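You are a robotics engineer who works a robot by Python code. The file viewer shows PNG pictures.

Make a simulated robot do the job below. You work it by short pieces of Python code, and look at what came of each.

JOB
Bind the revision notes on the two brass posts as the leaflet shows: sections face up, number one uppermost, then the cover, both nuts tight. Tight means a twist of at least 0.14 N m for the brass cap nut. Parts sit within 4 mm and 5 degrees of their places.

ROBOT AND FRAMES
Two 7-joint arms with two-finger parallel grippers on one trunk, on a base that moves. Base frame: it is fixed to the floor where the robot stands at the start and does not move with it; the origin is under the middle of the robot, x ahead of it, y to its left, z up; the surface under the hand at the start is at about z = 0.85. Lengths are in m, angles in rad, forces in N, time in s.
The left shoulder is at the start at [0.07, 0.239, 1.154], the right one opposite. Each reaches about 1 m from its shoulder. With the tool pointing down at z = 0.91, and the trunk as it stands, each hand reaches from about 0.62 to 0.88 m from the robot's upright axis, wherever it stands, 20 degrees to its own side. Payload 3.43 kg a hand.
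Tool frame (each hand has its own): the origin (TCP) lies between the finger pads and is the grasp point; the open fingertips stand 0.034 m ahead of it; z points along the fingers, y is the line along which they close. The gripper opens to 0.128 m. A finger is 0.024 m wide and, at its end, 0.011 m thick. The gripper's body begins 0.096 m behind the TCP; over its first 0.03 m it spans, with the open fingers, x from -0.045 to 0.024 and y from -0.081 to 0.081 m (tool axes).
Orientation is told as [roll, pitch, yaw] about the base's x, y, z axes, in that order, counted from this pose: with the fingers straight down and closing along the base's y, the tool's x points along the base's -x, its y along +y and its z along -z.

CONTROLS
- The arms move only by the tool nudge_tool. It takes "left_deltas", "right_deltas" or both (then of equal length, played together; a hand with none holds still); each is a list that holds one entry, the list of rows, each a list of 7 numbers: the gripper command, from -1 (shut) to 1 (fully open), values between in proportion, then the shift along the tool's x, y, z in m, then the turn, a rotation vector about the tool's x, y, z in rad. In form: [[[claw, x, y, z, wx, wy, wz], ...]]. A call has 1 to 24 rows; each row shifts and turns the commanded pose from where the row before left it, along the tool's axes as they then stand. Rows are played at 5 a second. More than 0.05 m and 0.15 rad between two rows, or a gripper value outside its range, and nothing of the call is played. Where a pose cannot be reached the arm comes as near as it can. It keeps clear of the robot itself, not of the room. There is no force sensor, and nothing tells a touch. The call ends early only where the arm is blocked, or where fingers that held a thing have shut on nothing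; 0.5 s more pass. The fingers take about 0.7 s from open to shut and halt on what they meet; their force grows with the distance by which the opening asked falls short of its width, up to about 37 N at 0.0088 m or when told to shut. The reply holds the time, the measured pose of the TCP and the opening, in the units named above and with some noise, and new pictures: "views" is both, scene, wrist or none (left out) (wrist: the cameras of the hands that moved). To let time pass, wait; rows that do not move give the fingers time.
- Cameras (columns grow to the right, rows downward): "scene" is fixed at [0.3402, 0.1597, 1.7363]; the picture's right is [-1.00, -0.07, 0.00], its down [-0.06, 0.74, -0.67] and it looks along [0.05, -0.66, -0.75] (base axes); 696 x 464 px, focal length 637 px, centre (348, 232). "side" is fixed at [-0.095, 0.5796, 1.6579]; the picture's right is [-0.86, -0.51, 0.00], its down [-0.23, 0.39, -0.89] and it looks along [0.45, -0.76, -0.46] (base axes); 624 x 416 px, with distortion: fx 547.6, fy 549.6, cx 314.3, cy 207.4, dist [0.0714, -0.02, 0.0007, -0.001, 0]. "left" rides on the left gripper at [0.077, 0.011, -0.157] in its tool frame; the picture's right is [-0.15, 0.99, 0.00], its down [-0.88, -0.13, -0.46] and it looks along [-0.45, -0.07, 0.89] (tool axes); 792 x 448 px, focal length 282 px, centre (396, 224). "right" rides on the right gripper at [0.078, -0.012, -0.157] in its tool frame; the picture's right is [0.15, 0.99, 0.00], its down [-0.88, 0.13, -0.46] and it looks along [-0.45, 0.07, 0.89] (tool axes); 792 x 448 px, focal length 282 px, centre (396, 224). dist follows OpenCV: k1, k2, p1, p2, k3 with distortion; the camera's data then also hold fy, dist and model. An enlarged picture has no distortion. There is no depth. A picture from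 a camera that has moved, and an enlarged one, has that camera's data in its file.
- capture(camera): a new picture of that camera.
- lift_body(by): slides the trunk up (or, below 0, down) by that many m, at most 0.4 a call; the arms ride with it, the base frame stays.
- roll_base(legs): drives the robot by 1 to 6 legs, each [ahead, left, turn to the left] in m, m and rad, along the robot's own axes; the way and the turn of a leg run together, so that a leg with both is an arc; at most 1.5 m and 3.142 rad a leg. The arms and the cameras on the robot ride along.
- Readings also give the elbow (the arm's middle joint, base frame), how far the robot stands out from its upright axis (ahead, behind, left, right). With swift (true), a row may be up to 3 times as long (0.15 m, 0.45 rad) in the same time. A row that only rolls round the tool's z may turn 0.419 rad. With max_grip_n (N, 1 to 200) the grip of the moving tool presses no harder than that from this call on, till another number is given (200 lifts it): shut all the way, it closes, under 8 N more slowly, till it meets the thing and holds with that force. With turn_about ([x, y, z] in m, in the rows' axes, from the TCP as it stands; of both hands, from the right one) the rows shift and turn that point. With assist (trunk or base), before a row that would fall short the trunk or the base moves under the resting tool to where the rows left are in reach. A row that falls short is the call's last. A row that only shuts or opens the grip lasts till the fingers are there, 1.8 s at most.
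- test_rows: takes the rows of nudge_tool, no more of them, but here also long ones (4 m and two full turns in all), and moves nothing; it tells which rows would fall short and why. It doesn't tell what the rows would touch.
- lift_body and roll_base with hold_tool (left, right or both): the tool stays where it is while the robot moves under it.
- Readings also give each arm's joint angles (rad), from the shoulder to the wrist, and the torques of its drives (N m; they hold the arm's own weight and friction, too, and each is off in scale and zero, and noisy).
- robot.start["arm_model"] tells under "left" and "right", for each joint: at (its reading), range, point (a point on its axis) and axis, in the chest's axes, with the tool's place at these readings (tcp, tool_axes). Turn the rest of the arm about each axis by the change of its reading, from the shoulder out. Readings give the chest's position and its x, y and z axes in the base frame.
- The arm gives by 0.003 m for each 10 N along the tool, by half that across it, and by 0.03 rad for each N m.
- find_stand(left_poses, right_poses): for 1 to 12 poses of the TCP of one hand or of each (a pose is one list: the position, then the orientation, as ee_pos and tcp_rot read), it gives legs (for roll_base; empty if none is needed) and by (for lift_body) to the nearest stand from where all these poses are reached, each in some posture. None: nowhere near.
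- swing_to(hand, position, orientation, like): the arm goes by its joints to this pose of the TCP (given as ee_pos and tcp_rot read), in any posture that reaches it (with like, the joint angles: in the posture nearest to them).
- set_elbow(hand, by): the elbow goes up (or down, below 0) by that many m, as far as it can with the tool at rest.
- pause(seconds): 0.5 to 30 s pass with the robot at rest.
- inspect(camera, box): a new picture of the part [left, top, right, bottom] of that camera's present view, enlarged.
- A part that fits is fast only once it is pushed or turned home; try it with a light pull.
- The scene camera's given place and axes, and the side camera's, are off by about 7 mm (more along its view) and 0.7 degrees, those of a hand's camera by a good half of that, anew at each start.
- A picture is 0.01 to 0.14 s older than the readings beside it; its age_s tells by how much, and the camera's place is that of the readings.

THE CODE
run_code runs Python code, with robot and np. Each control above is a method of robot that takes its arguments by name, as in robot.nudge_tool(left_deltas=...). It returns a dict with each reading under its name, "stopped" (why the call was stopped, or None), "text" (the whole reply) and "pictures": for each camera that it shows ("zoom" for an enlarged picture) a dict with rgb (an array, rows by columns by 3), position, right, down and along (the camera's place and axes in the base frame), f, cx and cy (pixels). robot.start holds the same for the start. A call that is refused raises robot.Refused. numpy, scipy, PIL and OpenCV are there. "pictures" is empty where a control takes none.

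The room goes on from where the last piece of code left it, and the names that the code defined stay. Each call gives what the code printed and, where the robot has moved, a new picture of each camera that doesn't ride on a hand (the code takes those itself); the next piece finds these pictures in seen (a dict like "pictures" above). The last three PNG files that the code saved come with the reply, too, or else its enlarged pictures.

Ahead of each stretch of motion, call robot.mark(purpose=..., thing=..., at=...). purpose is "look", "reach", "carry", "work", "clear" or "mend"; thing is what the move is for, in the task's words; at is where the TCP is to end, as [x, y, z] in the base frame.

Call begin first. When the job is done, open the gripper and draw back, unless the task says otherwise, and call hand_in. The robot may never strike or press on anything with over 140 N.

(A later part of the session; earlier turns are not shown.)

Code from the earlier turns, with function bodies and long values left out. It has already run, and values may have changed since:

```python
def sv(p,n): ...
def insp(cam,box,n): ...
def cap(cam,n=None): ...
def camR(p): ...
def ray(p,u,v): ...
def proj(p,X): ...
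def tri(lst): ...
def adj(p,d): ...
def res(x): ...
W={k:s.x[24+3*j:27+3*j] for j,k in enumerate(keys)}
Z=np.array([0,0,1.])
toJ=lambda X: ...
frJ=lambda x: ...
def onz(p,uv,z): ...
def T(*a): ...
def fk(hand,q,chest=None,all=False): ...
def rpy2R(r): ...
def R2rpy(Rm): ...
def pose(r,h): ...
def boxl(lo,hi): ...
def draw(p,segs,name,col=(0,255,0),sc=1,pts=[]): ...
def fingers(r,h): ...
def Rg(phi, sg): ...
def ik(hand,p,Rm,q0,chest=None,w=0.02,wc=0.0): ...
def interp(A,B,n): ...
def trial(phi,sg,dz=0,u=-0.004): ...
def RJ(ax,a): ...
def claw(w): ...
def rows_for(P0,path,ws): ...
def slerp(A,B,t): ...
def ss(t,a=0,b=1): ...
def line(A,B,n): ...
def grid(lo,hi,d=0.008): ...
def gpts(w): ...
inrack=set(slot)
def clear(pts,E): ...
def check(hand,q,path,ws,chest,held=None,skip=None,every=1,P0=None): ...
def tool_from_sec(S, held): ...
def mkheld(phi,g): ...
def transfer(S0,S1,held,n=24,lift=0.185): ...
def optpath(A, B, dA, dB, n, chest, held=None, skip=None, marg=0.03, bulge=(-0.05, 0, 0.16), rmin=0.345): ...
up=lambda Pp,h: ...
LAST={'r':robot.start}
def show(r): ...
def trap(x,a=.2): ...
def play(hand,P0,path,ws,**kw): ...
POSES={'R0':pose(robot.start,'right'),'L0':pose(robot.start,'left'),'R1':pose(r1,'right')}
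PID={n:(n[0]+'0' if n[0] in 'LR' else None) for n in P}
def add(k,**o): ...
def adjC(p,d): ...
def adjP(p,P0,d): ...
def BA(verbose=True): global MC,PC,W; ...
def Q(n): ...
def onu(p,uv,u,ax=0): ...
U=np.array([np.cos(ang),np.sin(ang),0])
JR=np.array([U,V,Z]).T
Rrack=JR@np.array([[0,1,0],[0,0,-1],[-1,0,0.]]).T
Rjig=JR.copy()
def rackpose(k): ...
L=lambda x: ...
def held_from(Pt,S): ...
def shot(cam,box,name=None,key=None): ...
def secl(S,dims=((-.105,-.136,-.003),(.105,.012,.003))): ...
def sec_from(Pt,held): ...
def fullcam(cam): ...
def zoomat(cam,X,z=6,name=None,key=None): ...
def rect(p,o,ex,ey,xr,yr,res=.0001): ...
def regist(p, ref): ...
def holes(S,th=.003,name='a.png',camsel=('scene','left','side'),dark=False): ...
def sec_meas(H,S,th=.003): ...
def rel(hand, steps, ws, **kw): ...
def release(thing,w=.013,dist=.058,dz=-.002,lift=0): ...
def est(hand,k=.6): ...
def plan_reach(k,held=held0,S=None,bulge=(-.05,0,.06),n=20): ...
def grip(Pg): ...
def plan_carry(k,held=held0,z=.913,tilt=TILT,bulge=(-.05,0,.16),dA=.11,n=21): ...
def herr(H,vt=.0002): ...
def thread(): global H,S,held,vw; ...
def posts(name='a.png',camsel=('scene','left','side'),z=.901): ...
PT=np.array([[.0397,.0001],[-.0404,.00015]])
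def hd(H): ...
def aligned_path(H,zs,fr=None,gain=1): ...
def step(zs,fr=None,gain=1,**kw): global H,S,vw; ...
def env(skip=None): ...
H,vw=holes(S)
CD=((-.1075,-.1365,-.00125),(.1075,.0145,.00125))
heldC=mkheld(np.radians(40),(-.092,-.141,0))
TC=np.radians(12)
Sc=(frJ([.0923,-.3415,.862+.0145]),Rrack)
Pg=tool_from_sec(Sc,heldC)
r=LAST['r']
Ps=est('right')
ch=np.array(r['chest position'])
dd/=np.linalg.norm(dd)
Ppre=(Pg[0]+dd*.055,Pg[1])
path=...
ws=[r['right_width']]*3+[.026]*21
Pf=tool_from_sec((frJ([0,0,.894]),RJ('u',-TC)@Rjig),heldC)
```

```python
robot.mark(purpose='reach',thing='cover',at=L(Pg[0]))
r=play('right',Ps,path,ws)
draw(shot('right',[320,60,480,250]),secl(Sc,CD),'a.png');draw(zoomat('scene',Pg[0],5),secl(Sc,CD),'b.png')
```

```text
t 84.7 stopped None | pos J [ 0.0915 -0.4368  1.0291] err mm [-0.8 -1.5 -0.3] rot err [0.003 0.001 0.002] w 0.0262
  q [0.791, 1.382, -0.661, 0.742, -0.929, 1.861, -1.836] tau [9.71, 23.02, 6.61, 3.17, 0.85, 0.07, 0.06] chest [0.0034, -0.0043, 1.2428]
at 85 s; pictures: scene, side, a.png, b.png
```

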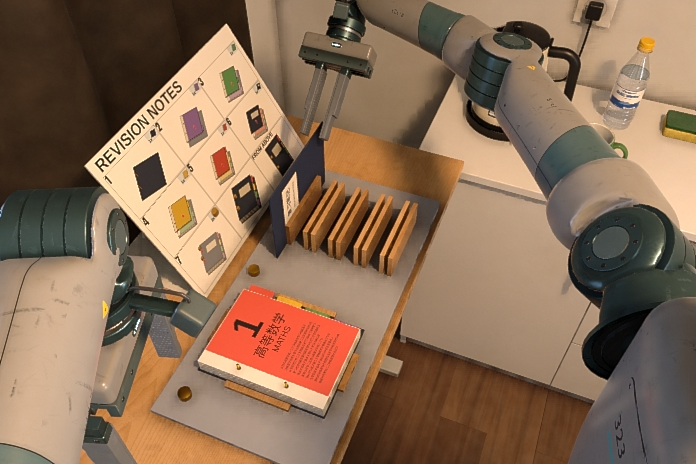

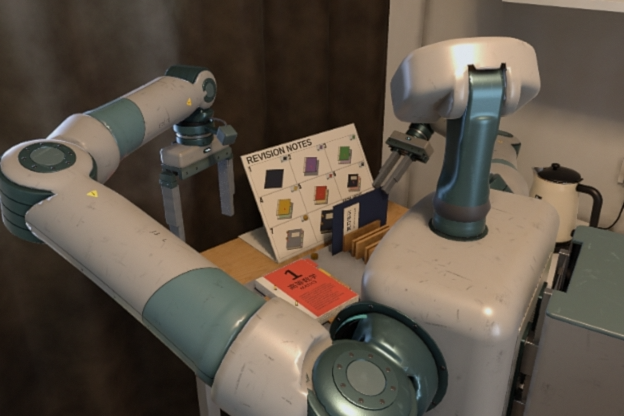

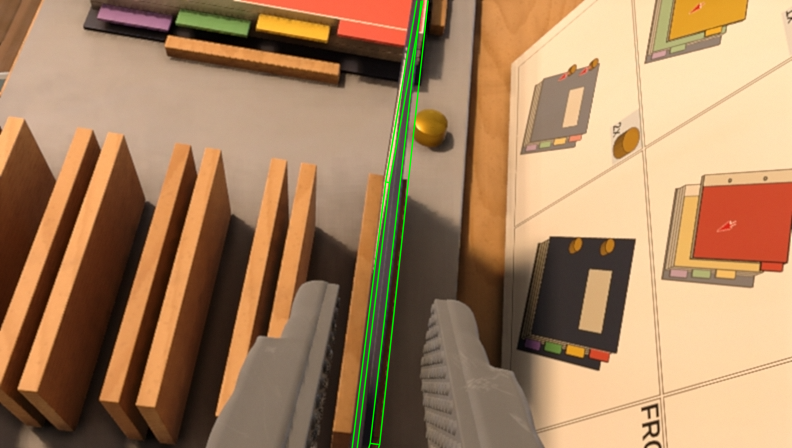

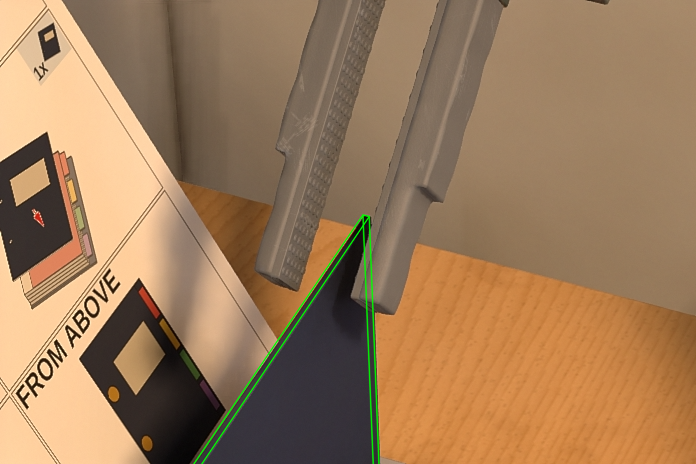

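```python
POSES['R3']=pose(r,'right');zoomat('right',W['nutB'],6,'c.png','R3n');PID['R3n']='R3'
r=grip(Pg);draw(zoomat('scene',Pg[0],5),secl(Sc,CD),'b.png')
Ps,path,Ph=plan_carry('c',held=heldC,tilt=TC,z=.912,bulge=(-.02,0,.06),dA=.09)
```

```text
t 86.2 stopped None | pos J [ 0.0919 -0.4339  1.0176] err mm [-0.4 -0.4  0.1] rot err [ 0.003  0.002 -0.003] w 0.0024
  q [0.764, 1.377, -0.663, 0.744, -0.916, 1.843, -1.848] tau [9.35, 23.9, 6.41, 2.68, 0.55, 0.02, 0.05] chest [0.0034, -0.0041, 1.2428]
0 [ 0.092 -0.434  1.026] [ 0.81  1.36 -0.68  0.72 -0.94  1.86 -1.84] 0.0 F (0.0815, 'walls') B (0.0827, 'leaf5') S (-0.017, 'walls') arm (0.1923, 'kettle')
2 [ 0.092 -0.434  1.08 ] [ 0.95  1.39 -0.7   0.75 -0.97  1.93 -1.75] 0.0 F (0.1355, 'walls') B (0.1105, 'leaf7') S (0.0136, 'walls') arm (0.2147, 'kettle')
4 [ 0.081 -0.416  1.101] [ 0.87  1.48 -0.75  0.9  -0.76  1.82 -1.6 ] 0.0 F (0.1574, 'walls') B (0.1315, 'leaf6') S (0.0349, 'walls') arm (0.2172, 'kettle')
6 [ 0.058 -0.386  1.097] [ 0.73  1.65 -0.92  1.14 -0.41  1.57 -1.52] 0.0 F (0.1535, 'walls') B (0.1328, 'kettle') S (0.0326, 'walls') arm (0.2071, 'kettle')
8 [ 0.035 -0.356  1.091] [ 0.7   1.77 -1.09  1.36 -0.17  1.36 -1.49] 0.0 F (0.1486, 'walls') B (0.1176, 'kettle') S (0.0323, 'walls') arm (0.2016, 'kettle')
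10 [ 0.013 -0.326  1.081] [ 0.7   1.85 -1.24  1.56  0.02  1.19 -1.49] 0.0 F (0.14, 'walls') B (0.1185, 'kettle') S (0.0317, 'walls') arm (0.2109, 'kettle')
12 [-0.01  -0.293  1.065] [ 0.72  1.91 -1.38  1.75  0.22  1.01 -1.51] 0.0 F (0.1253, 'walls') B (0.0997, 'walls') S (0.0603, 'walls') arm (0.2376, 'kettle')
14 [-0.034 -0.259  1.047] [ 0.77  1.94 -1.53  1.94  0.43  0.85 -1.6 ] 0.0 F (0.1109, 'walls') B (0.0693, 'walls') S (0.055, 'stack') arm (0.1971, 'walls')
16 [-0.059 -0.227  1.03 ] [ 0.84  1.96 -1.69  2.12  0.68  0.72 -1.74] 0.0 F (0.0986, 'walls') B (0.0463, 'walls') S (0.0503, 'stack') arm (0.1812, 'walls')
18 [-0.08  -0.197  1.015] [ 0.93  1.94 -1.87  2.26  0.97  0.64 -1.96] 0.0 F (0.0914, 'walls') B (0.0456, 'walls') S (0.0519, 'stack') arm (0.1857, 'walls')
20 [-0.092 -0.168  0.991] [ 0.95  1.86 -2.01  2.35  1.31  0.7  -2.24] 0.0 F (0.0793, 'stack') B (0.0323, 'walls') S (0.0425, 'postN') arm (0.1856, 'walls')
22 [-0.092 -0.143  0.955] [ 0.87  1.69 -2.08  2.36  1.52  0.9  -2.4 ] 0.0 F (0.0427, 'stack') B (0.0325, 'board') S (0.0163, 'postN') arm (0.1753, 'walls')
23 [-0.092 -0.137  0.941] [ 0.82  1.63 -2.07  2.34  1.55  0.96 -2.41] 0.0 F (0.0295, 'stack') B (0.0193, 'board') S (0.0075, 'postF') arm (0.1711, 'walls')
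max step 0.03200000000000002 0.11453191445699988
every row is in reach
at 86 s; pictures: scene, side, c.png, b.png
```

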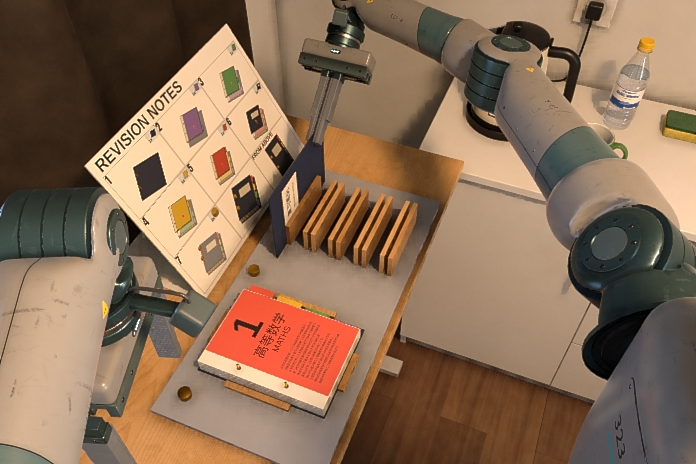

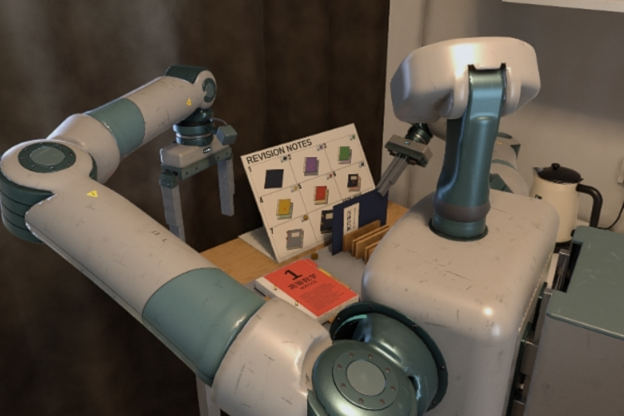

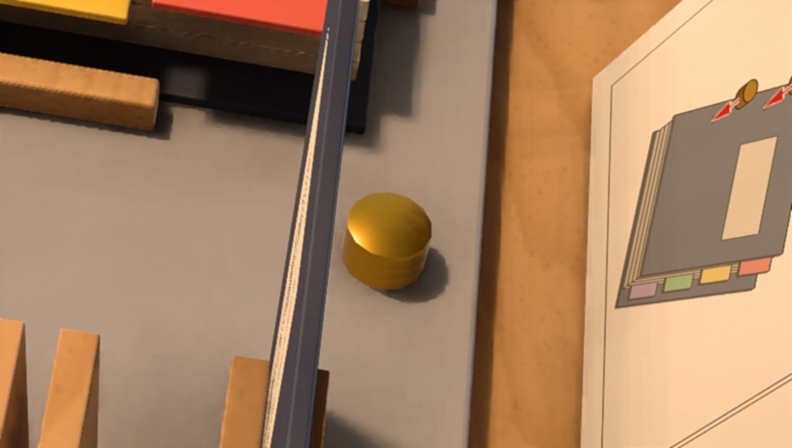

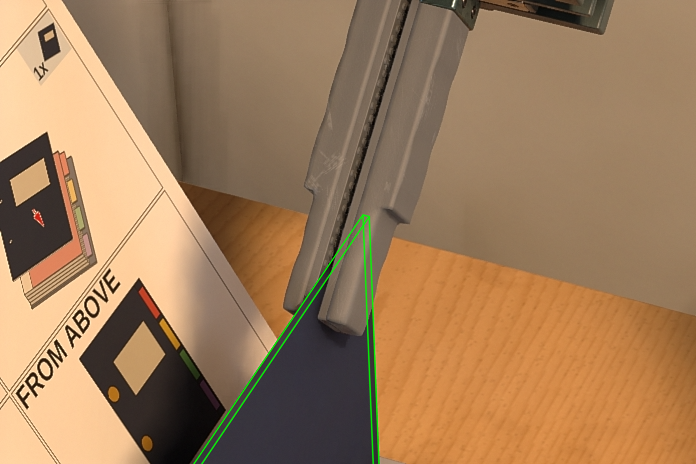

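```python
robot.mark(purpose='carry',thing='cover',at=L(Ph[0]-Z*.018))
r=play('right',Ps,path,0)
S=sec_from(pose(r,'right'),heldC);H,vw=holes(S,th=.0014,dark=True);sv(vw['scene'],'b.png');sv(vw['side'],'c.png')
```

```text
t 92.3 stopped None | pos J [-0.0918 -0.1371  0.9393] err mm [-0.3  0.3 -2. ] rot err [-0.003  0.003  0.004] w 0.0023
  q [0.853, 1.639, -2.101, 2.346, 1.546, 0.956, -2.414] tau [2.28, 15.2, 4.4, 6.27, -0.87, 0.77, 0.0] chest [0.0036, -0.0021, 1.2432]
left reg [-0.6914 -1.8418] 0.9293412
   1 scene [ 39.7   0.4 910.9] 13.0
   1 left [ 39.8  -0.3 911. ] 13.5
   1 side [ 38.9   0.2 910.9] 10.9
hole 1 [ 40.1  -0.6 909.8] [[0.8, -1.5], [0.7, 0.1], [-0.3, 0.2]]
   -1 scene [-40.5  -0.1 911.1] 13.5
   -1 left [-40.2  -1.  911.3] 13.6
   -1 side [-41.4  -0.2 911.2] 11.6
hole -1 [-40.1  -1.3 909.8] [[0.7, -1.9], [1.2, 0.2], [-0.1, 0.2]]
at 92 s; pictures: scene, side, a.png, b.png, c.png
```

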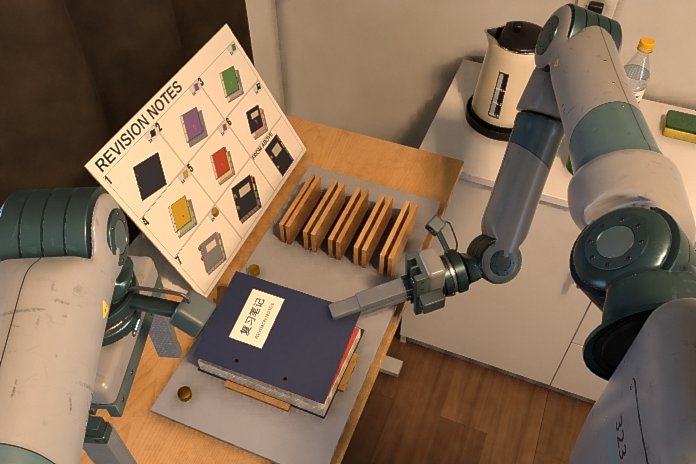

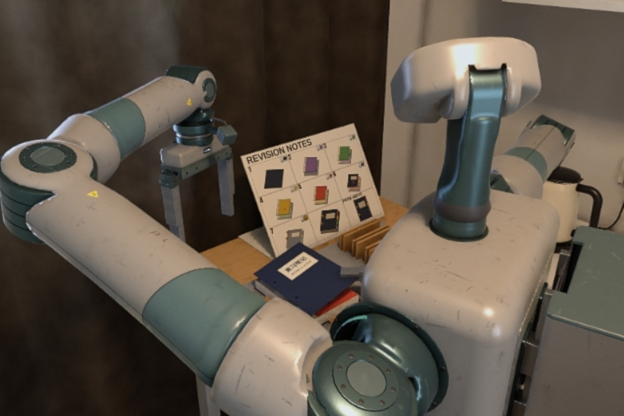

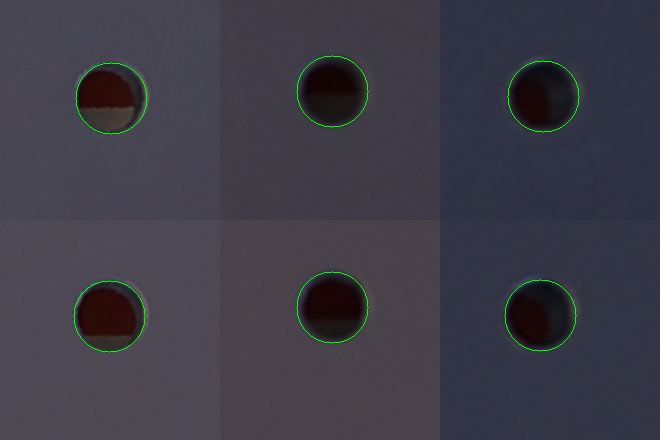

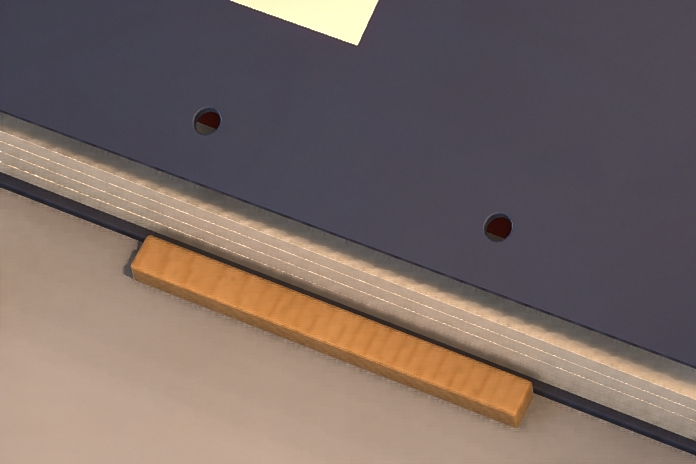

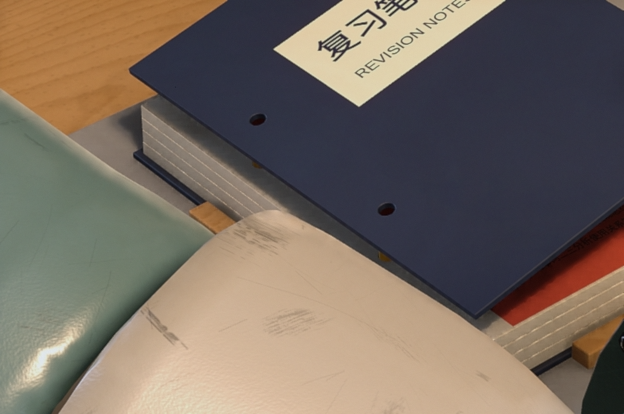

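```python
VT=.0003;kw=dict(th=.0014,dark=True)
held=held_from(pose(r,'right'),sec_meas(H,S,.0014))
step([.907,.905],[.7,1],.85,**kw)
if np.abs(hd(H)).max()<.0008: step([.903,.900],gain=.6,**kw)
sv(vw['side'],'c.png')
```

```text
t 93.0 stopped None | pos J [-0.0916 -0.136   0.9352] err mm [ 1.5 -0.8  0.7] rot err [ 0.002 -0.006 -0.001] w 0.0023
  q [0.845, 1.618, -2.11, 2.339, 1.553, 0.988, -2.433] tau [1.47, 14.86, 3.4, 6.61, -0.92, 0.98, -0.01] chest [0.0037, -0.0022, 1.2432]
left reg [-0.6963 -1.7983] 0.93563586
   1 scene [ 40.5   0.3 906.4] 13.0
   1 left [ 40.6  -0.3 906.6] 13.4
   1 side [ 40.3  -0.2 906.5] 10.8
hole 1 [ 40.7  -0.3 906.2] [[0.7, -1.6], [0.7, -0.0], [-0.3, 0.3]]
   -1 scene [-39.7   0.5 906.3] 13.2
   -1 left [-39.5  -0.3 906.4] 13.2
   -1 side [-40.    0.1 906.3] 11.5
hole -1 [-39.4  -0.2 905.8] [[0.6, -2.0], [1.2, 0.1], [-0.1, 0.2]]
to go mm [[-0.97, 0.66], [-0.95, 0.68]]
at 93 s; pictures: scene, side, a.png, b.png, c.png
```

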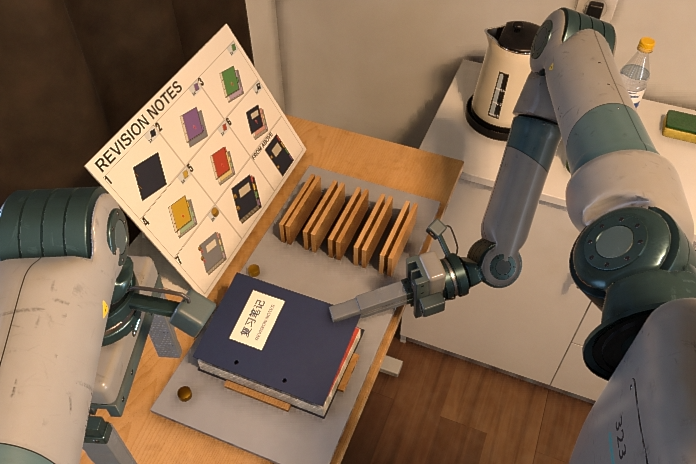

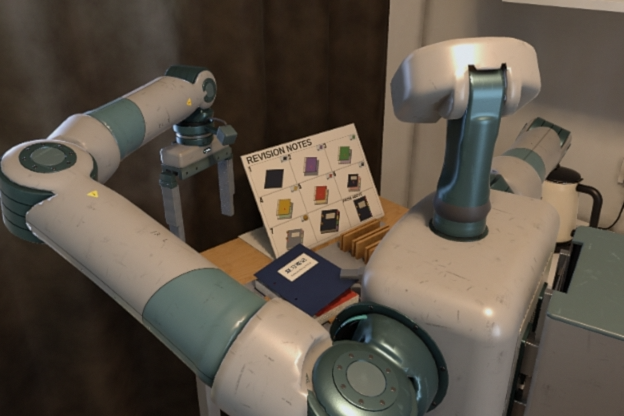

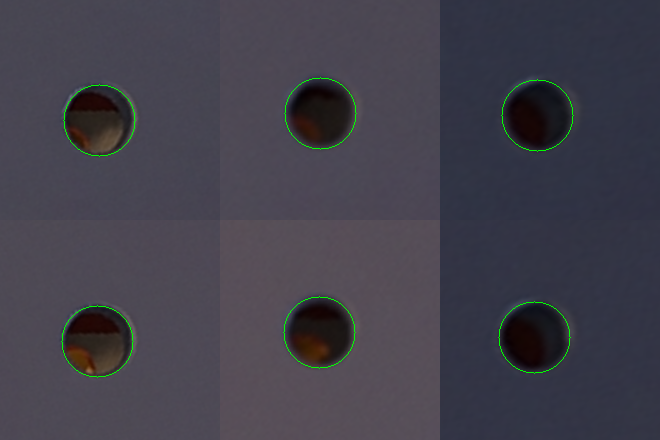

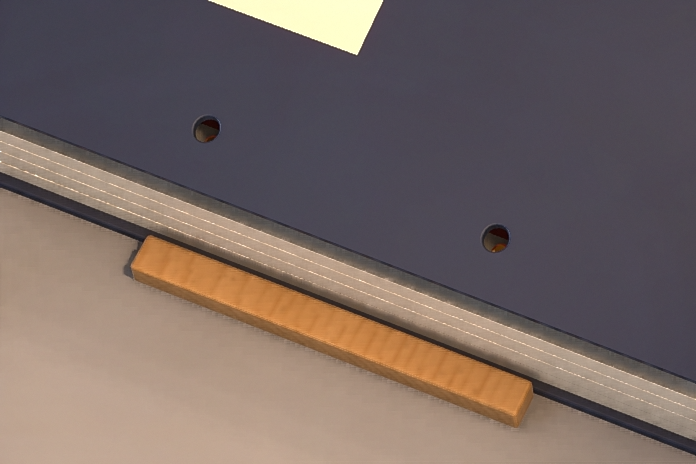

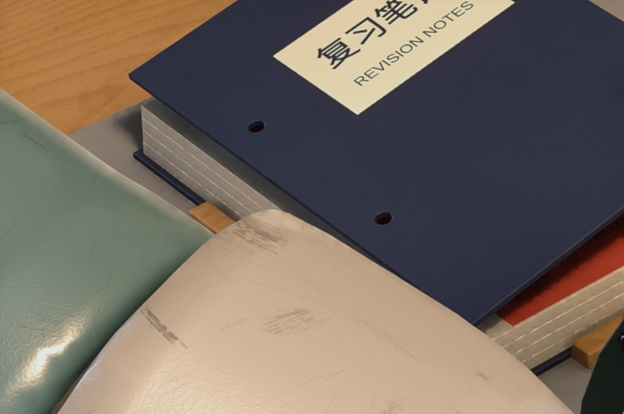

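```python
step([.9055,.903,.9005],gain=.85,**kw)
if np.abs(hd(H)).max()<.0006: step([.898,.896,.8945],gain=.6,**kw)
sv(vw['side'],'c.png')
```

```text
t 94.0 stopped None | pos J [-0.0945 -0.1359  0.9307] err mm [-2.  -0.5  1. ] rot err [-0. -0.  0.] w 0.0023
  q [0.836, 1.606, -2.117, 2.33, 1.55, 1.002, -2.435] tau [1.83, 14.34, 3.39, 6.18, -0.72, 0.98, -0.05] chest [0.0037, -0.0022, 1.2432]
left reg [-0.6438 -1.7936] 0.9398474
   1 scene [ 38.4   1.1 901.8] 12.6
   1 left [ 38.7   0.5 901.9] 12.1
   1 side [ 37.7   1.2 901.8] 9.7
hole 1 [ 39.1   0.2 900.5] [[0.2, -1.3], [0.9, -0.0], [0.1, 0.1]]
   -1 scene [-41.6   1.3 901.6] 12.9
   -1 left [-41.3   0.4 901.8] 12.6
   -1 side [-42.5   1.2 901.6] 9.8
hole -1 [-41.1   0.2 900.3] [[0.8, -2.0], [1.4, 0.3], [-0.0, 0.2]]
to go mm [[0.63, 0.19], [0.7, 0.27]]
at 94 s; pictures: scene, side, a.png, b.png, c.png
```

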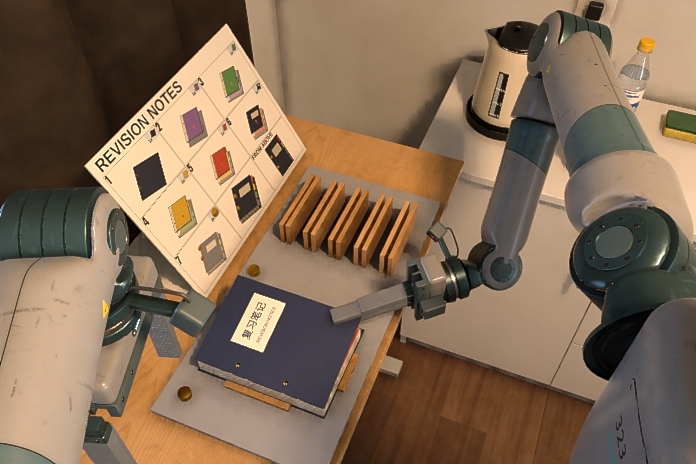

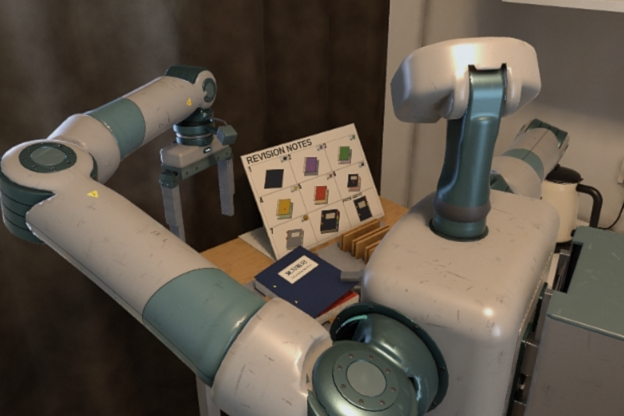

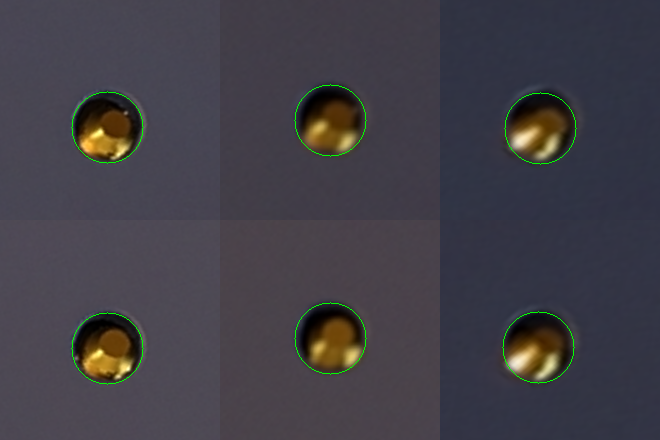

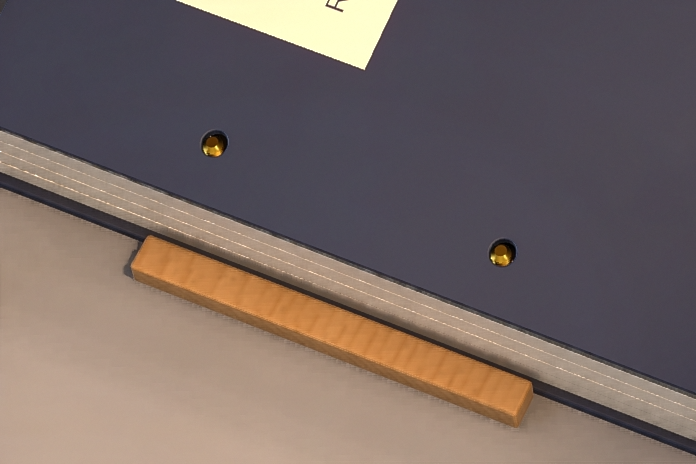

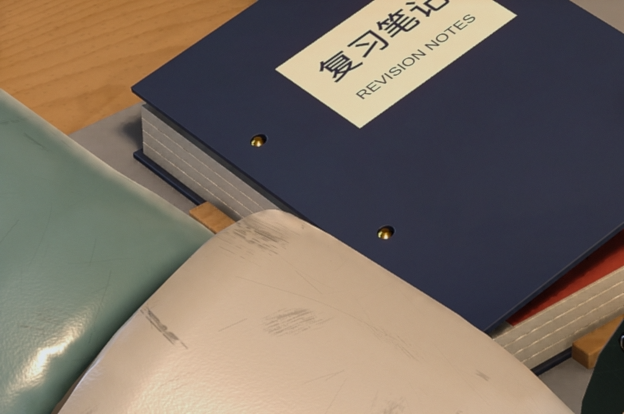

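```python
step([.898,.896,.8945],gain=.4,**kw);sv(vw['side'],'c.png')
Ps=est('right');d=np.array([-.42,-.907,0])
st=[(0,0,0),(0,0,0)]+[d*.05*ss(t)+[0,0,-.004*ss(t,.1,.7)] for t in np.arange(1,9)/8]
check('right',np.array(LAST['r']['right_joint angles']),[(Ps[0]+JR@np.array(s),Ps[1]) for s in st],.0135,ch,skip='c')
```

```text
t 94.9 stopped None | pos J [-0.093  -0.1347  0.9238] err mm [ 1.3  1.1 -1. ] rot err [-0.    -0.001  0.002] w 0.0023
  q [0.831, 1.59, -2.119, 2.316, 1.55, 1.014, -2.433] tau [1.71, 14.93, 3.95, 6.46, -0.78, 0.97, 0.0] chest [0.0037, -0.0022, 1.2432]
left reg [-0.6767 -1.7782] 0.92311937
   1 scene [ 39.6   1.1 895.4] 7.3
   1 left [ 39.6   0.8 895.4] 5.9
   1 side [ 43.5  -2.6 896.2] 6.2
hole 1 [ 37.4   3.  901.4] [[0.9, -3.3], [-0.6, -1.4], [-2.3, 1.1]]
   -1 scene [-40.5   1.3 895.1] 6.7
   -1 left [-40.6   0.6 895.2] 5.7
   -1 side [-41.    1.  895.1] 6.3
hole -1 [-40.4   0.6 894.6] [[1.1, -1.4], [0.9, 0.5], [-0.2, 0.1]]
to go mm [[2.26, -2.58], [0.02, -0.14]]
0 [-0.094 -0.135  0.924] [ 0.8   1.59 -2.08  2.3   1.55  1.01 -2.42] 0.0 F (0.0087, 'stack') B (0.0116, 'table') S  arm (0.1635, 'table')
1 [-0.094 -0.135  0.924] [ 0.77  1.59 -2.05  2.3   1.55  1.01 -2.42] 0.0 F (0.0087, 'stack') B (0.0116, 'table') S  arm (0.1635, 'table')
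2 [-0.094 -0.137  0.924] [ 0.74  1.59 -2.03  2.3   1.54  1.01 -2.41] 0.0 F (0.0087, 'stack') B (0.0118, 'table') S  arm (0.1641, 'table')
3 [-0.097 -0.142  0.924] [ 0.71  1.6  -2.01  2.29  1.52  1.02 -2.4 ] 0.0 F (0.0091, 'stack') B (0.012, 'table') S  arm (0.1656, 'table')
4 [-0.1   -0.149  0.922] [ 0.67  1.61 -1.99  2.28  1.5   1.03 -2.37] 0.0 F (0.0097, 'stack') B (0.0129, 'table') S  arm (0.1675, 'table')
5 [-0.104 -0.158  0.921] [ 0.64  1.62 -1.97  2.27  1.47  1.04 -2.35] 0.0 F (0.0085, 'stack') B (0.015, 'table') S  arm (0.1698, 'table')
6 [-0.108 -0.166  0.92 ] [ 0.61  1.63 -1.96  2.26  1.45  1.06 -2.32] 0.0 F (0.0078, 'stack') B (0.0179, 'table') S  arm (0.1724, 'table')
7 [-0.111 -0.173  0.92 ] [ 0.58  1.64 -1.95  2.25  1.42  1.07 -2.3 ] 0.0 F (0.0115, 'stack') B (0.021, 'table') S  arm (0.175, 'table')
8 [-0.114 -0.178  0.92 ] [ 0.55  1.65 -1.93  2.24  1.41  1.08 -2.29] 0.0 F (0.0158, 'stack') B (0.0232, 'table') S  arm (0.177, 'table')
9 [-0.115 -0.18   0.92 ] [ 0.53  1.65 -1.91  2.24  1.4   1.09 -2.28] 0.0 F (0.0175, 'stack') B (0.0241, 'table') S  arm (0.1777, 'table')
at 95 s; pictures: scene, side, a.png, b.png, c.png
```

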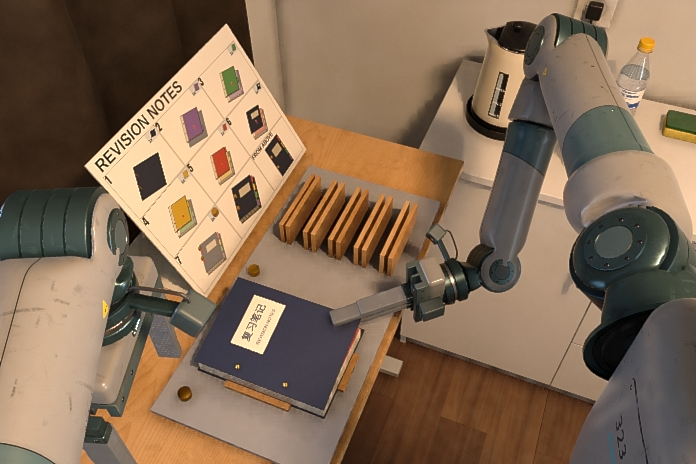

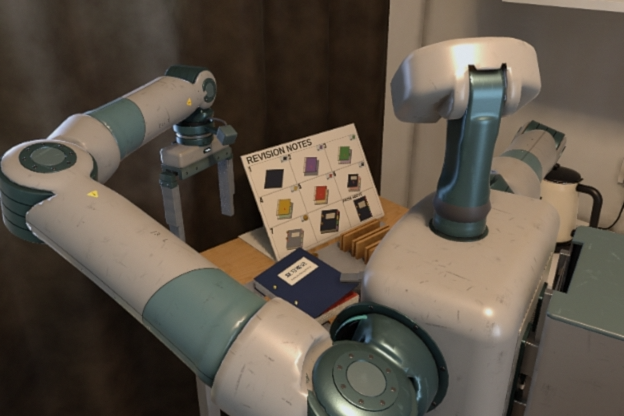

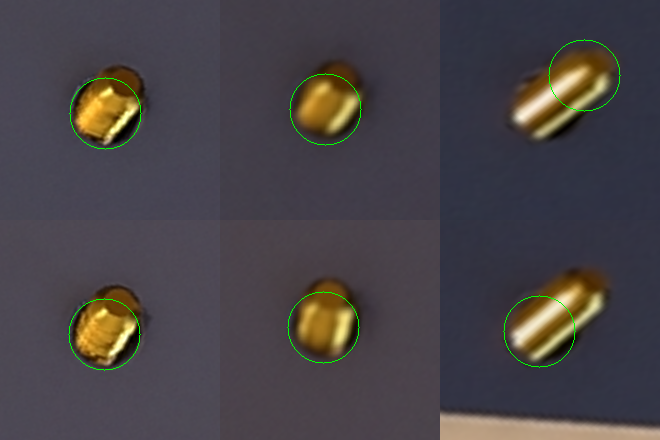

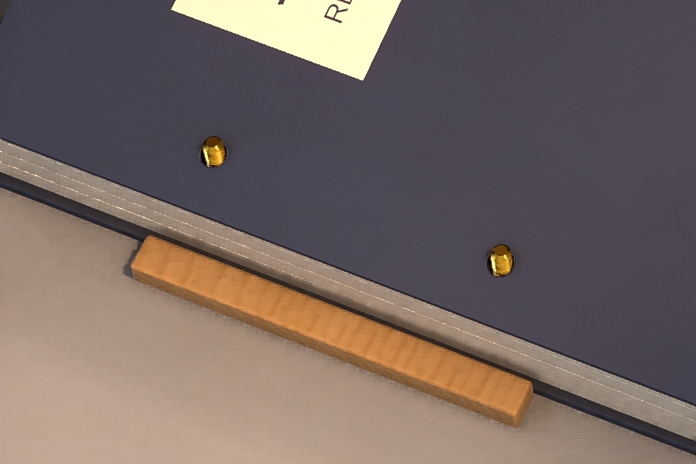

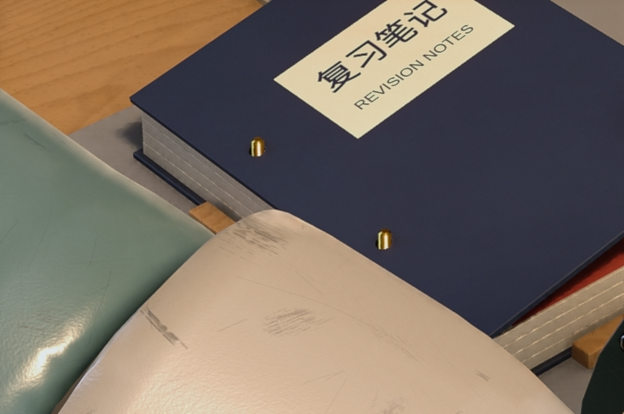

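```python
st=[(0,0,0),(0,0,0)]+[d*.05*ss(t)+[0,0,-.007*ss(t,.1,.7)] for t in np.arange(1,9)/8]
robot.mark(purpose='clear',thing='cover',at=L(Ps[0]+JR@st[-1]))
r=rel('right',st,.013)
draw(shot('scene',[180,270,400,430]),secl((frJ([0,0,.8903]),Rjig),CD),'c.png',sc=2);zoomat('side',frJ([0,0,.89]),6,'b.png');shot('right',[330,20,520,240],'a.png');
```

```text
t 97.5 stopped None | pos J [-0.1141 -0.1807  0.9169] err mm [-0.1 -0.7  0.1] rot err [ 0.001  0.002 -0.001] w 0.0131
  q [0.775, 1.655, -2.149, 2.246, 1.4, 1.068, -2.292] tau [0.29, 17.19, 2.65, 5.52, -0.71, 0.92, -0.03] chest [0.0034, -0.0022, 1.2432]
at 98 s; pictures: scene, side, c.png, b.png, a.png
```

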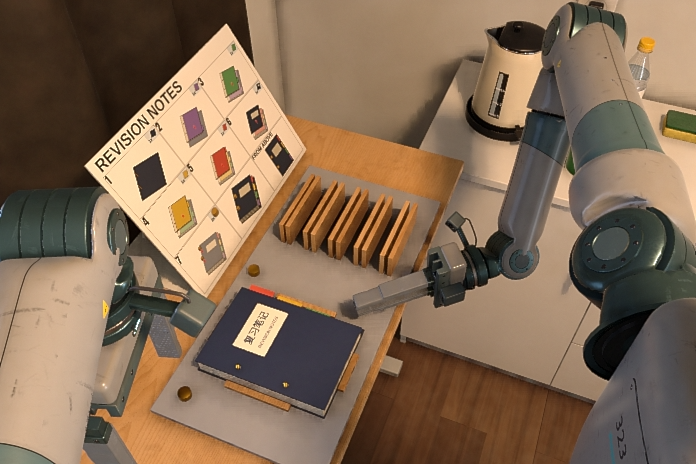

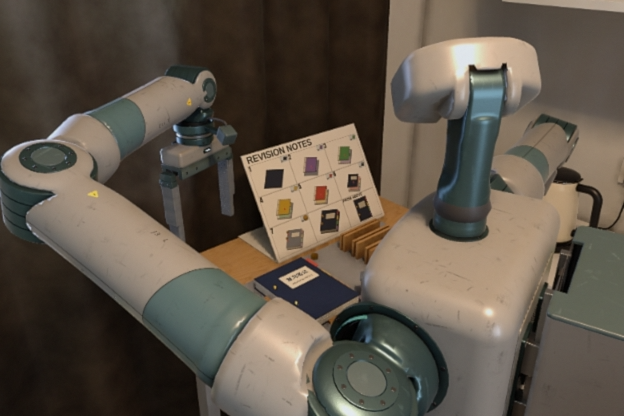

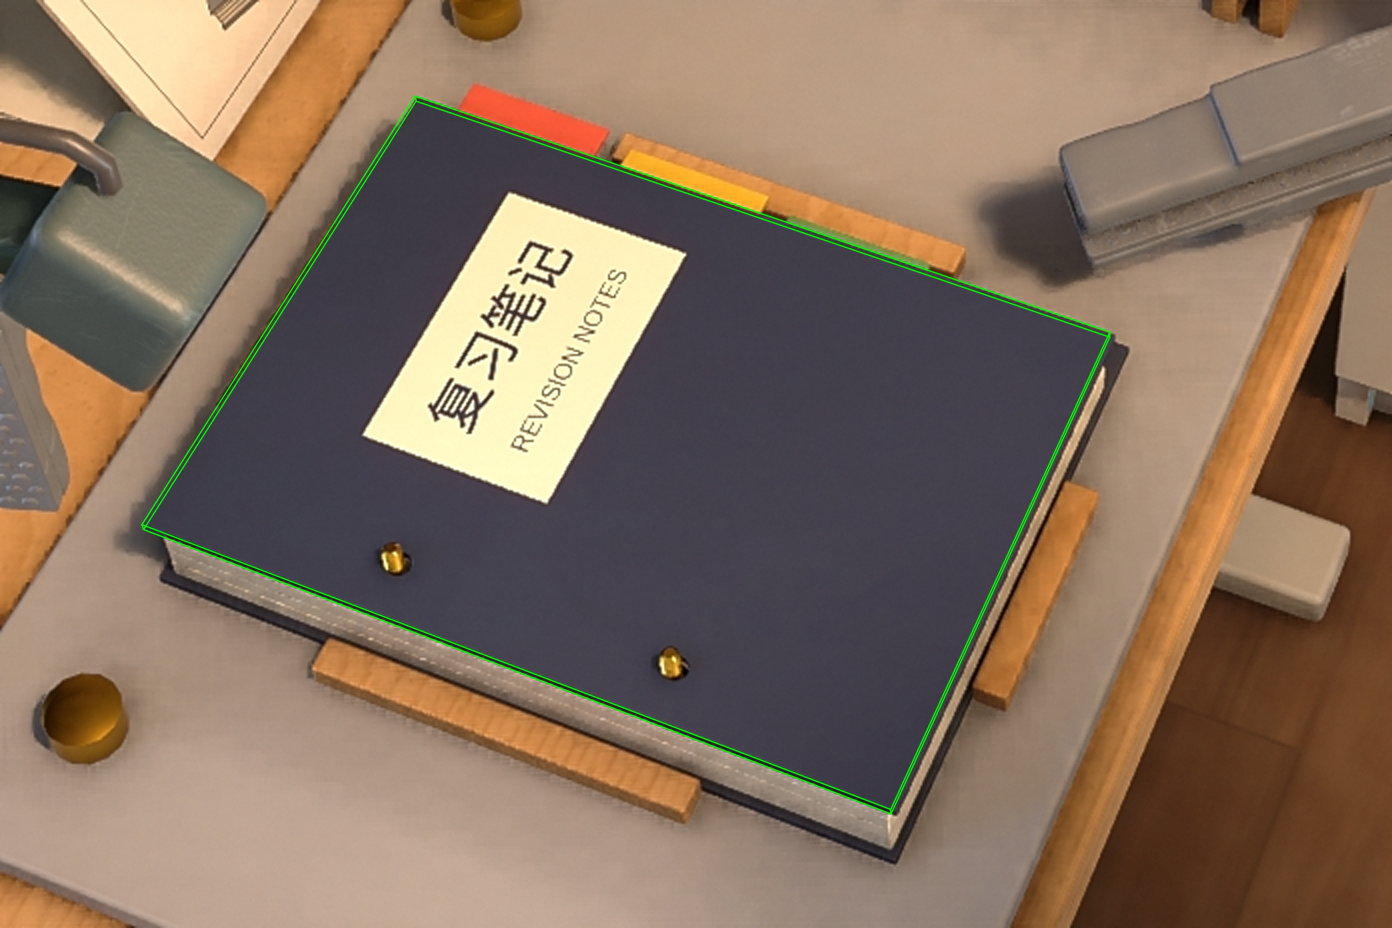

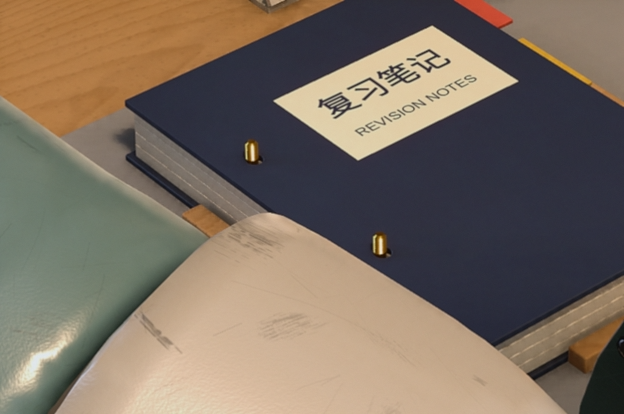

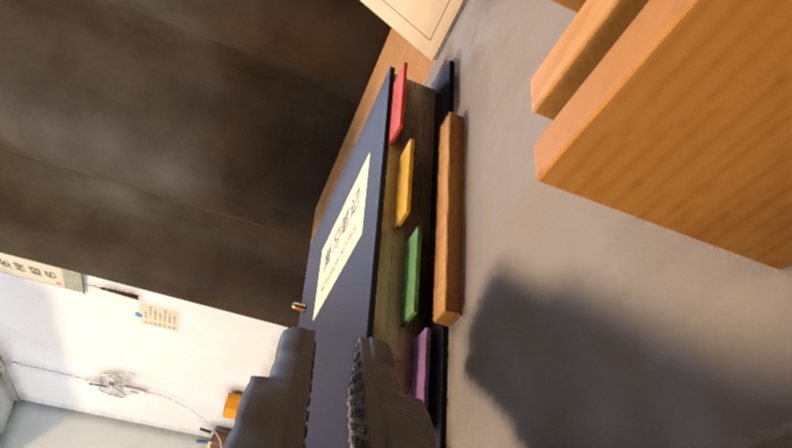

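```python
inrack.discard('c');ZS=0.892
r=LAST['r'];print(r['text']);ch=np.array(r['chest position'])
Rdown=lambda yaw:rpy2R([0,0,yaw])
ql=np.array(r['left_joint angles']);print(toJ(W['nutA']))
for nm,p in (('nutA',[.1016,.0598,.8985]),('postF',[.0397,0,.935])):
    q,e=ik('left',frJ(p),Rdown(0),ql,ch,wc=.008);print(nm,q.round(2),e,toJ(fk('left',q,ch,all=True)[2][3]))
qr=np.array(r['right_joint angles'])
for nm,p in (('nutB',[.1157,-.1905,.8985]),('postN',[-.04,0,.935])):
    q=qr
    for pp in interp(pose(r,'right'),(frJ(p),Rdown(-2.6)),10): q,e=ik('right',*pp,q,ch,wc=.008)
    print(nm,q.round(2),e,toJ(fk('right',q,ch,all=True)[2][3]))
q=zoomat('right',frJ([0.02,0,.895]),6);print(toJ(q['position']));draw(q,[],'b.png',pts=[frJ([*PT[0],.901]),frJ([*PT[1],.901]),frJ([*PT[0],.892])]);posts()
```

```text
time_s: 97.5
left_ee_pos: [0.5569, -0.1014, 1.179]
left_tcp_rot: [0.001, 0.002, 0.002]
left_width: 0.1283
left_joint angles: [1.878, 0.051, -1.518, 1.466, -1.272, 1.667, -1.702]
left_joint torques: [19.64, 3.46, 13.93, -1.76, -0.29, -0.02, -0.39]
left_elbow: [0.4799, 0.2261, 1.3725]
right_ee_pos: [0.3378, -0.423, 0.9152]
right_tcp_rot: [-1.437, 0.161, 1.962]
right_width: 0.0131
right_joint angles: [0.775, 1.655, -2.149, 2.246, 1.4, 1.068, -2.292]
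right_joint torques: [0.29, 17.19, 2.65, 5.52, -0.71, 0.92, -0.03]
right_elbow: [0.0519, -0.6683, 1.2343]
right joints allow a turn about the tool's z of: [5.236, -0.698]
trunk travel left (down, up): [-0.723, 0.217]
robot x, y, heading: [0.0011, 0.0011, 0.001]
stands out: [0.602, 0.299, 0.305, 0.746]
chest position: [0.0034, -0.0022, 1.2432]
chest axes: [[1.0, 0.0, -0.0027], [0.0, 1.0, 0.0023], [0.0027, -0.0023, 1.0]]
[0.1016 0.0598 0.8742]
nutA [ 1.37 -0.4  -1.58  0.74 -1.75  1.45 -1.99] 0.07990640675433021 [-0.1561  0.2949  1.1697]
postF [ 1.41 -0.4  -1.57  1.   -1.73  1.5  -1.74] 0.09859107838599264 [-0.1533  0.2957  1.1857]
nutB [-0.96  2.57 -0.11  1.69 -0.53  0.46 -0.61] 0.0007874563749360472 [-0.0569 -0.2172  1.4241]
postN [ 1.55  0.99 -1.78  2.23  1.42 -1.4  -2.42] 5.779707383362695e-05 [-0.0714 -0.3308  1.2336]
[-0.1827 -0.3251  0.9562]
left reg [-0.6608 -1.789 ] 0.94379056
at 98 s; pictures: b.png, a.png
```

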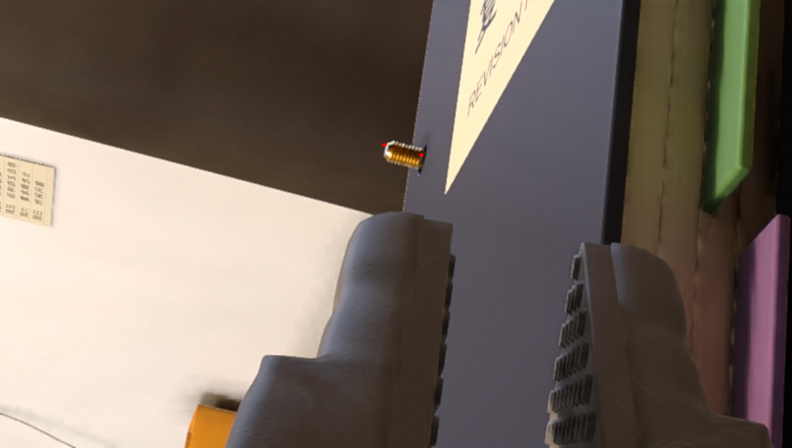

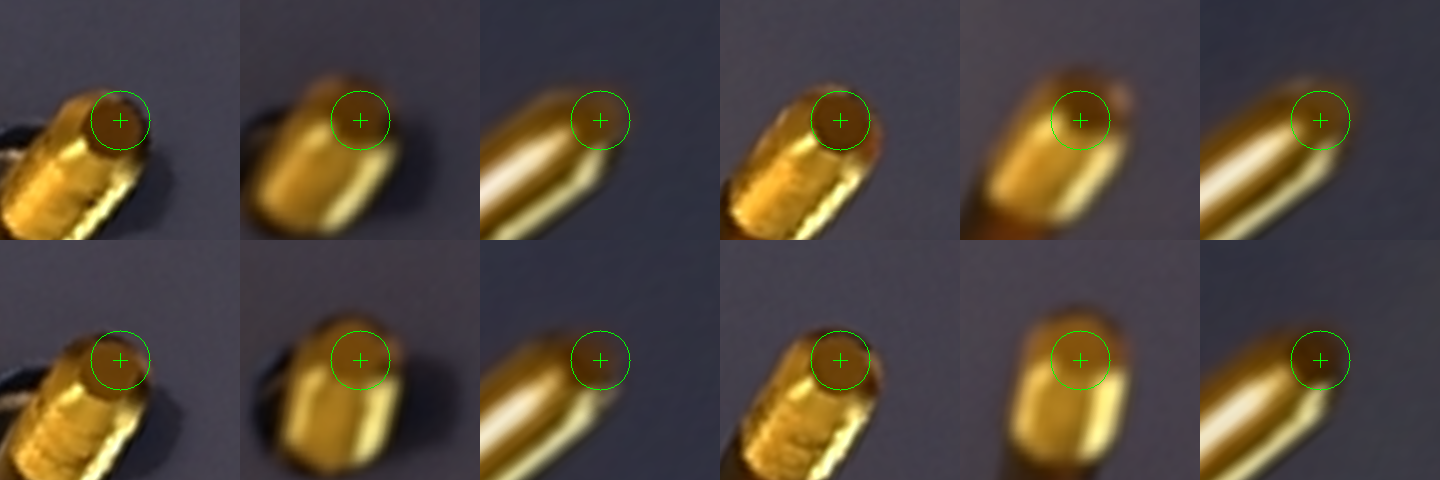

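```python
Pl=pose(r,'left')
print(robot.test_rows(left_deltas=[rows_for(Pl,line(Pl,(frJ([.1016,.0598,.8985]),Rdown(1.5)),12)+[(frJ([.0397,0,.93]),Rdown(1.5))],.04)])['text'])
for yaw in (0,.6,1.2,1.8):
    q=qr;em=0
    for pp in interp(pose(r,'right'),(frJ([.1157,-.1905,.96]),Rdown(yaw)),12): q,e=ik('right',*pp,q,ch,wc=.008);em=max(em,e)
    print('yaw',yaw,em)
    for nm,p in (('nutB',[.1157,-.1905,.8985]),('postN',[-.04,0,.93]),('nutA',[.1016,.0598,.8985]),('postF',[.04,0,.93])):
        for i in range(3): q,e=ik('right',frJ(p),Rdown(yaw),q,ch,wc=.008)
        print('  ',nm,q.round(2),round(e,4),toJ(fk('right',q,ch,all=True)[2][3]))
```

```text
left hand would fall short: row 11, 12, 13 (row 11: joint 2 at its end (1 is at the shoulder); short by 0.007 m and 0.035 rad; no clear posture reaches the last pose from here; it does with the base 0.1 m ahead and 0.0 to the left; it does with the tool turned by [-0.017, -0.262, 0.0] rad about the base axes; with assist the robot looks for a place from which the rows are in reach)
yaw 0 0.3251687125200774
   nutB [-0.96  2.36  0.13  1.69  2.13 -0.64  0.29] 0.0 [-0.0767 -0.2897  1.3943]
   postN [-0.99  2.49  0.47  2.23  1.55 -0.74  1.33] 0.0001 [-0.0565 -0.2289  1.4143]
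   nutA [-1.15  2.57  0.59  1.78  1.85 -0.74  0.91] 0.211 [-0.0271 -0.1885  1.3707]
   postF [-1.06  2.45  0.57  1.98  1.73 -0.83  1.03] 0.0 [-0.0494 -0.2384  1.3885]
yaw 0.6 0.12924199942447892
   nutB [-0.99  2.26  0.27  1.69  1.97 -0.75 -0.22] 0.0 [-0.0872 -0.3207  1.3716]
   postN [-1.02  2.45  0.53  2.23  1.53 -0.81  0.73] 0.0 [-0.0561 -0.2434  1.4001]
   nutA [-1.15  2.57  0.59  1.78  1.85 -0.74  0.31] 0.211 [-0.0271 -0.1885  1.3707]
   postF [-1.06  2.45  0.57  1.98  1.73 -0.83  0.43] 0.0 [-0.0494 -0.2384  1.3885]
yaw 1.2 0.005825968111395335
   nutB [-0.96  2.35  0.14  1.69  2.12 -0.65 -0.9 ] 0.0 [-0.0774 -0.2918  1.3929]
   postN [-0.99  2.49  0.47  2.23  1.55 -0.75  0.13] 0.0001 [-0.0565 -0.2297  1.4136]
   nutA [-1.15  2.57  0.59  1.78  1.85 -0.74 -0.29] 0.211 [-0.0271 -0.1885  1.3707]
   postF [-1.06  2.45  0.57  1.98  1.73 -0.83 -0.17] 0.0 [-0.0494 -0.2384  1.3885]
yaw 1.8 0.0009276707220837703
   nutB [-0.95  2.45  0.01  1.69  2.32 -0.54 -1.64] 0.0001 [-0.0672 -0.2576  1.4109]
   postN [-0.99  2.49  0.47  2.23  1.55 -0.74 -0.47] 0.0001 [-0.0565 -0.2289  1.4143]
   nutA [-1.15  2.57  0.59  1.78  1.85 -0.74 -0.89] 0.211 [-0.0271 -0.1885  1.3707]
   postF [-1.06  2.45  0.57  1.98  1.73 -0.83 -0.77] 0.0 [-0.0494 -0.2384  1.3885]
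at 98 s; pictures: scene, side
```

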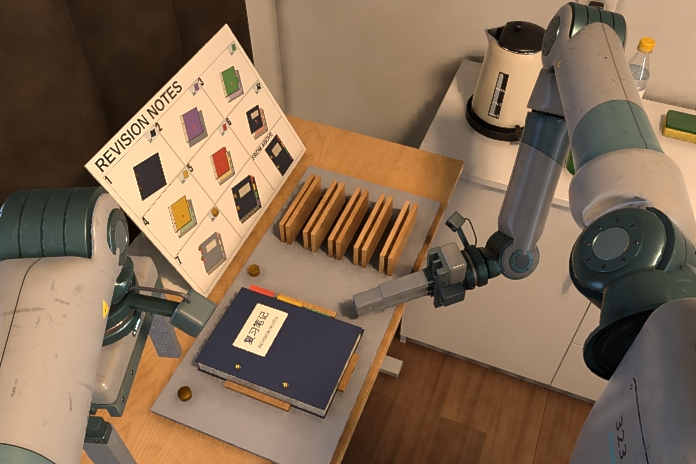

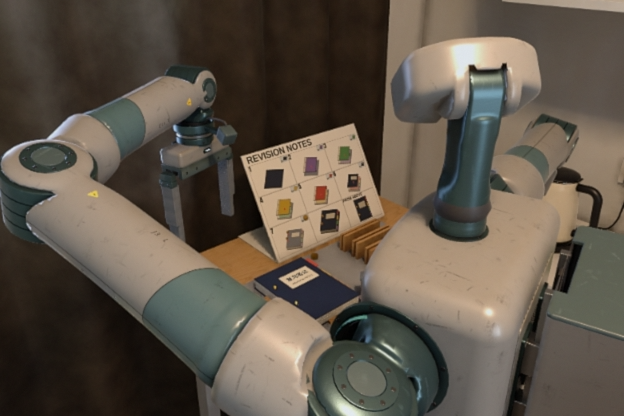

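```python
for seed,yaw in (([1.0,1.3,-1.3,1.7,-1.3,1.2,-2.5],0.9),):
    q=np.array(seed)
    for nm,p in (('nutB',[.1157,-.1905,.8985]),('postF',[.04,0,.93]),('nutA',[.1016,.0598,.8985]),('postN',[-.04,0,.93])):
        q,e=ik('right',frJ(p),Rdown(yaw),q,ch,wc=.002)
        print('  ',nm,q.round(2),round(e,4),toJ(fk('right',q,ch,all=True)[2][3]))
Ps=est('right')
qB,_=ik('right',frJ([.1157,-.1905,.95]),Rdown(.9),np.array(seed),ch,wc=.002)
for t in np.linspace(0,1,11):
    p,Rm=fk('right',qr+(qB-qr)*t,ch);print(toJ(p),(Rm[:,2]@JR).round(2),(Rm[:,0]@JR).round(2))
```

```text
nutB [ 2.02  1.05 -2.57  1.91 -1.82  0.96 -3.  ] 0.5777 [-0.1077 -0.3673  1.3194]
   postF [ 1.97  0.79 -2.38  1.98 -1.5   1.   -2.99] 0.0001 [-0.0504 -0.2712  1.3467]
   nutA [ 1.71  0.7  -2.09  1.73 -1.57  1.13 -3.  ] 0.0903 [-0.0191 -0.2236  1.276 ]
   postN [ 1.8   0.93 -2.12  2.23 -1.69  1.2  -2.75] 0.0002 [-0.0627 -0.3133  1.2913]
[-0.1177 -0.1784  0.9199] [ 0.77  0.62 -0.13] [ 0.64 -0.75  0.16]
[-0.1287 -0.1141  0.9609] [0.57 0.82 0.08] [ 0.73 -0.55  0.41]
[-0.1587 -0.0665  0.9898] [0.28 0.94 0.21] [ 0.66 -0.35  0.67]
[-0.1971 -0.0384  0.9996] [-0.06  0.97  0.24] [ 0.44 -0.19  0.88]
[-0.2303 -0.03    0.988 ] [-0.37  0.92  0.14] [ 0.11 -0.11  0.99]
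[-0.2453 -0.039   0.9584] [-0.61  0.79 -0.06] [-0.25 -0.11  0.96]
[-0.2319 -0.0612  0.9201] [-0.71  0.62 -0.34] [-0.55 -0.2   0.81]
[-0.1852 -0.0911  0.8859] [-0.67  0.41 -0.62] [-0.74 -0.35  0.57]
[-0.1074 -0.1231  0.8704] [-0.47  0.2  -0.86] [-0.79 -0.53  0.31]
[-0.0074 -0.1517  0.8864] [-0.17  0.02 -0.99] [-0.7  -0.71  0.11]
[ 0.1004 -0.1726  0.9418] [ 0.2  -0.13 -0.97] [-0.51 -0.86  0.01]
at 98 s; pictures: none, as the robot has not moved
```

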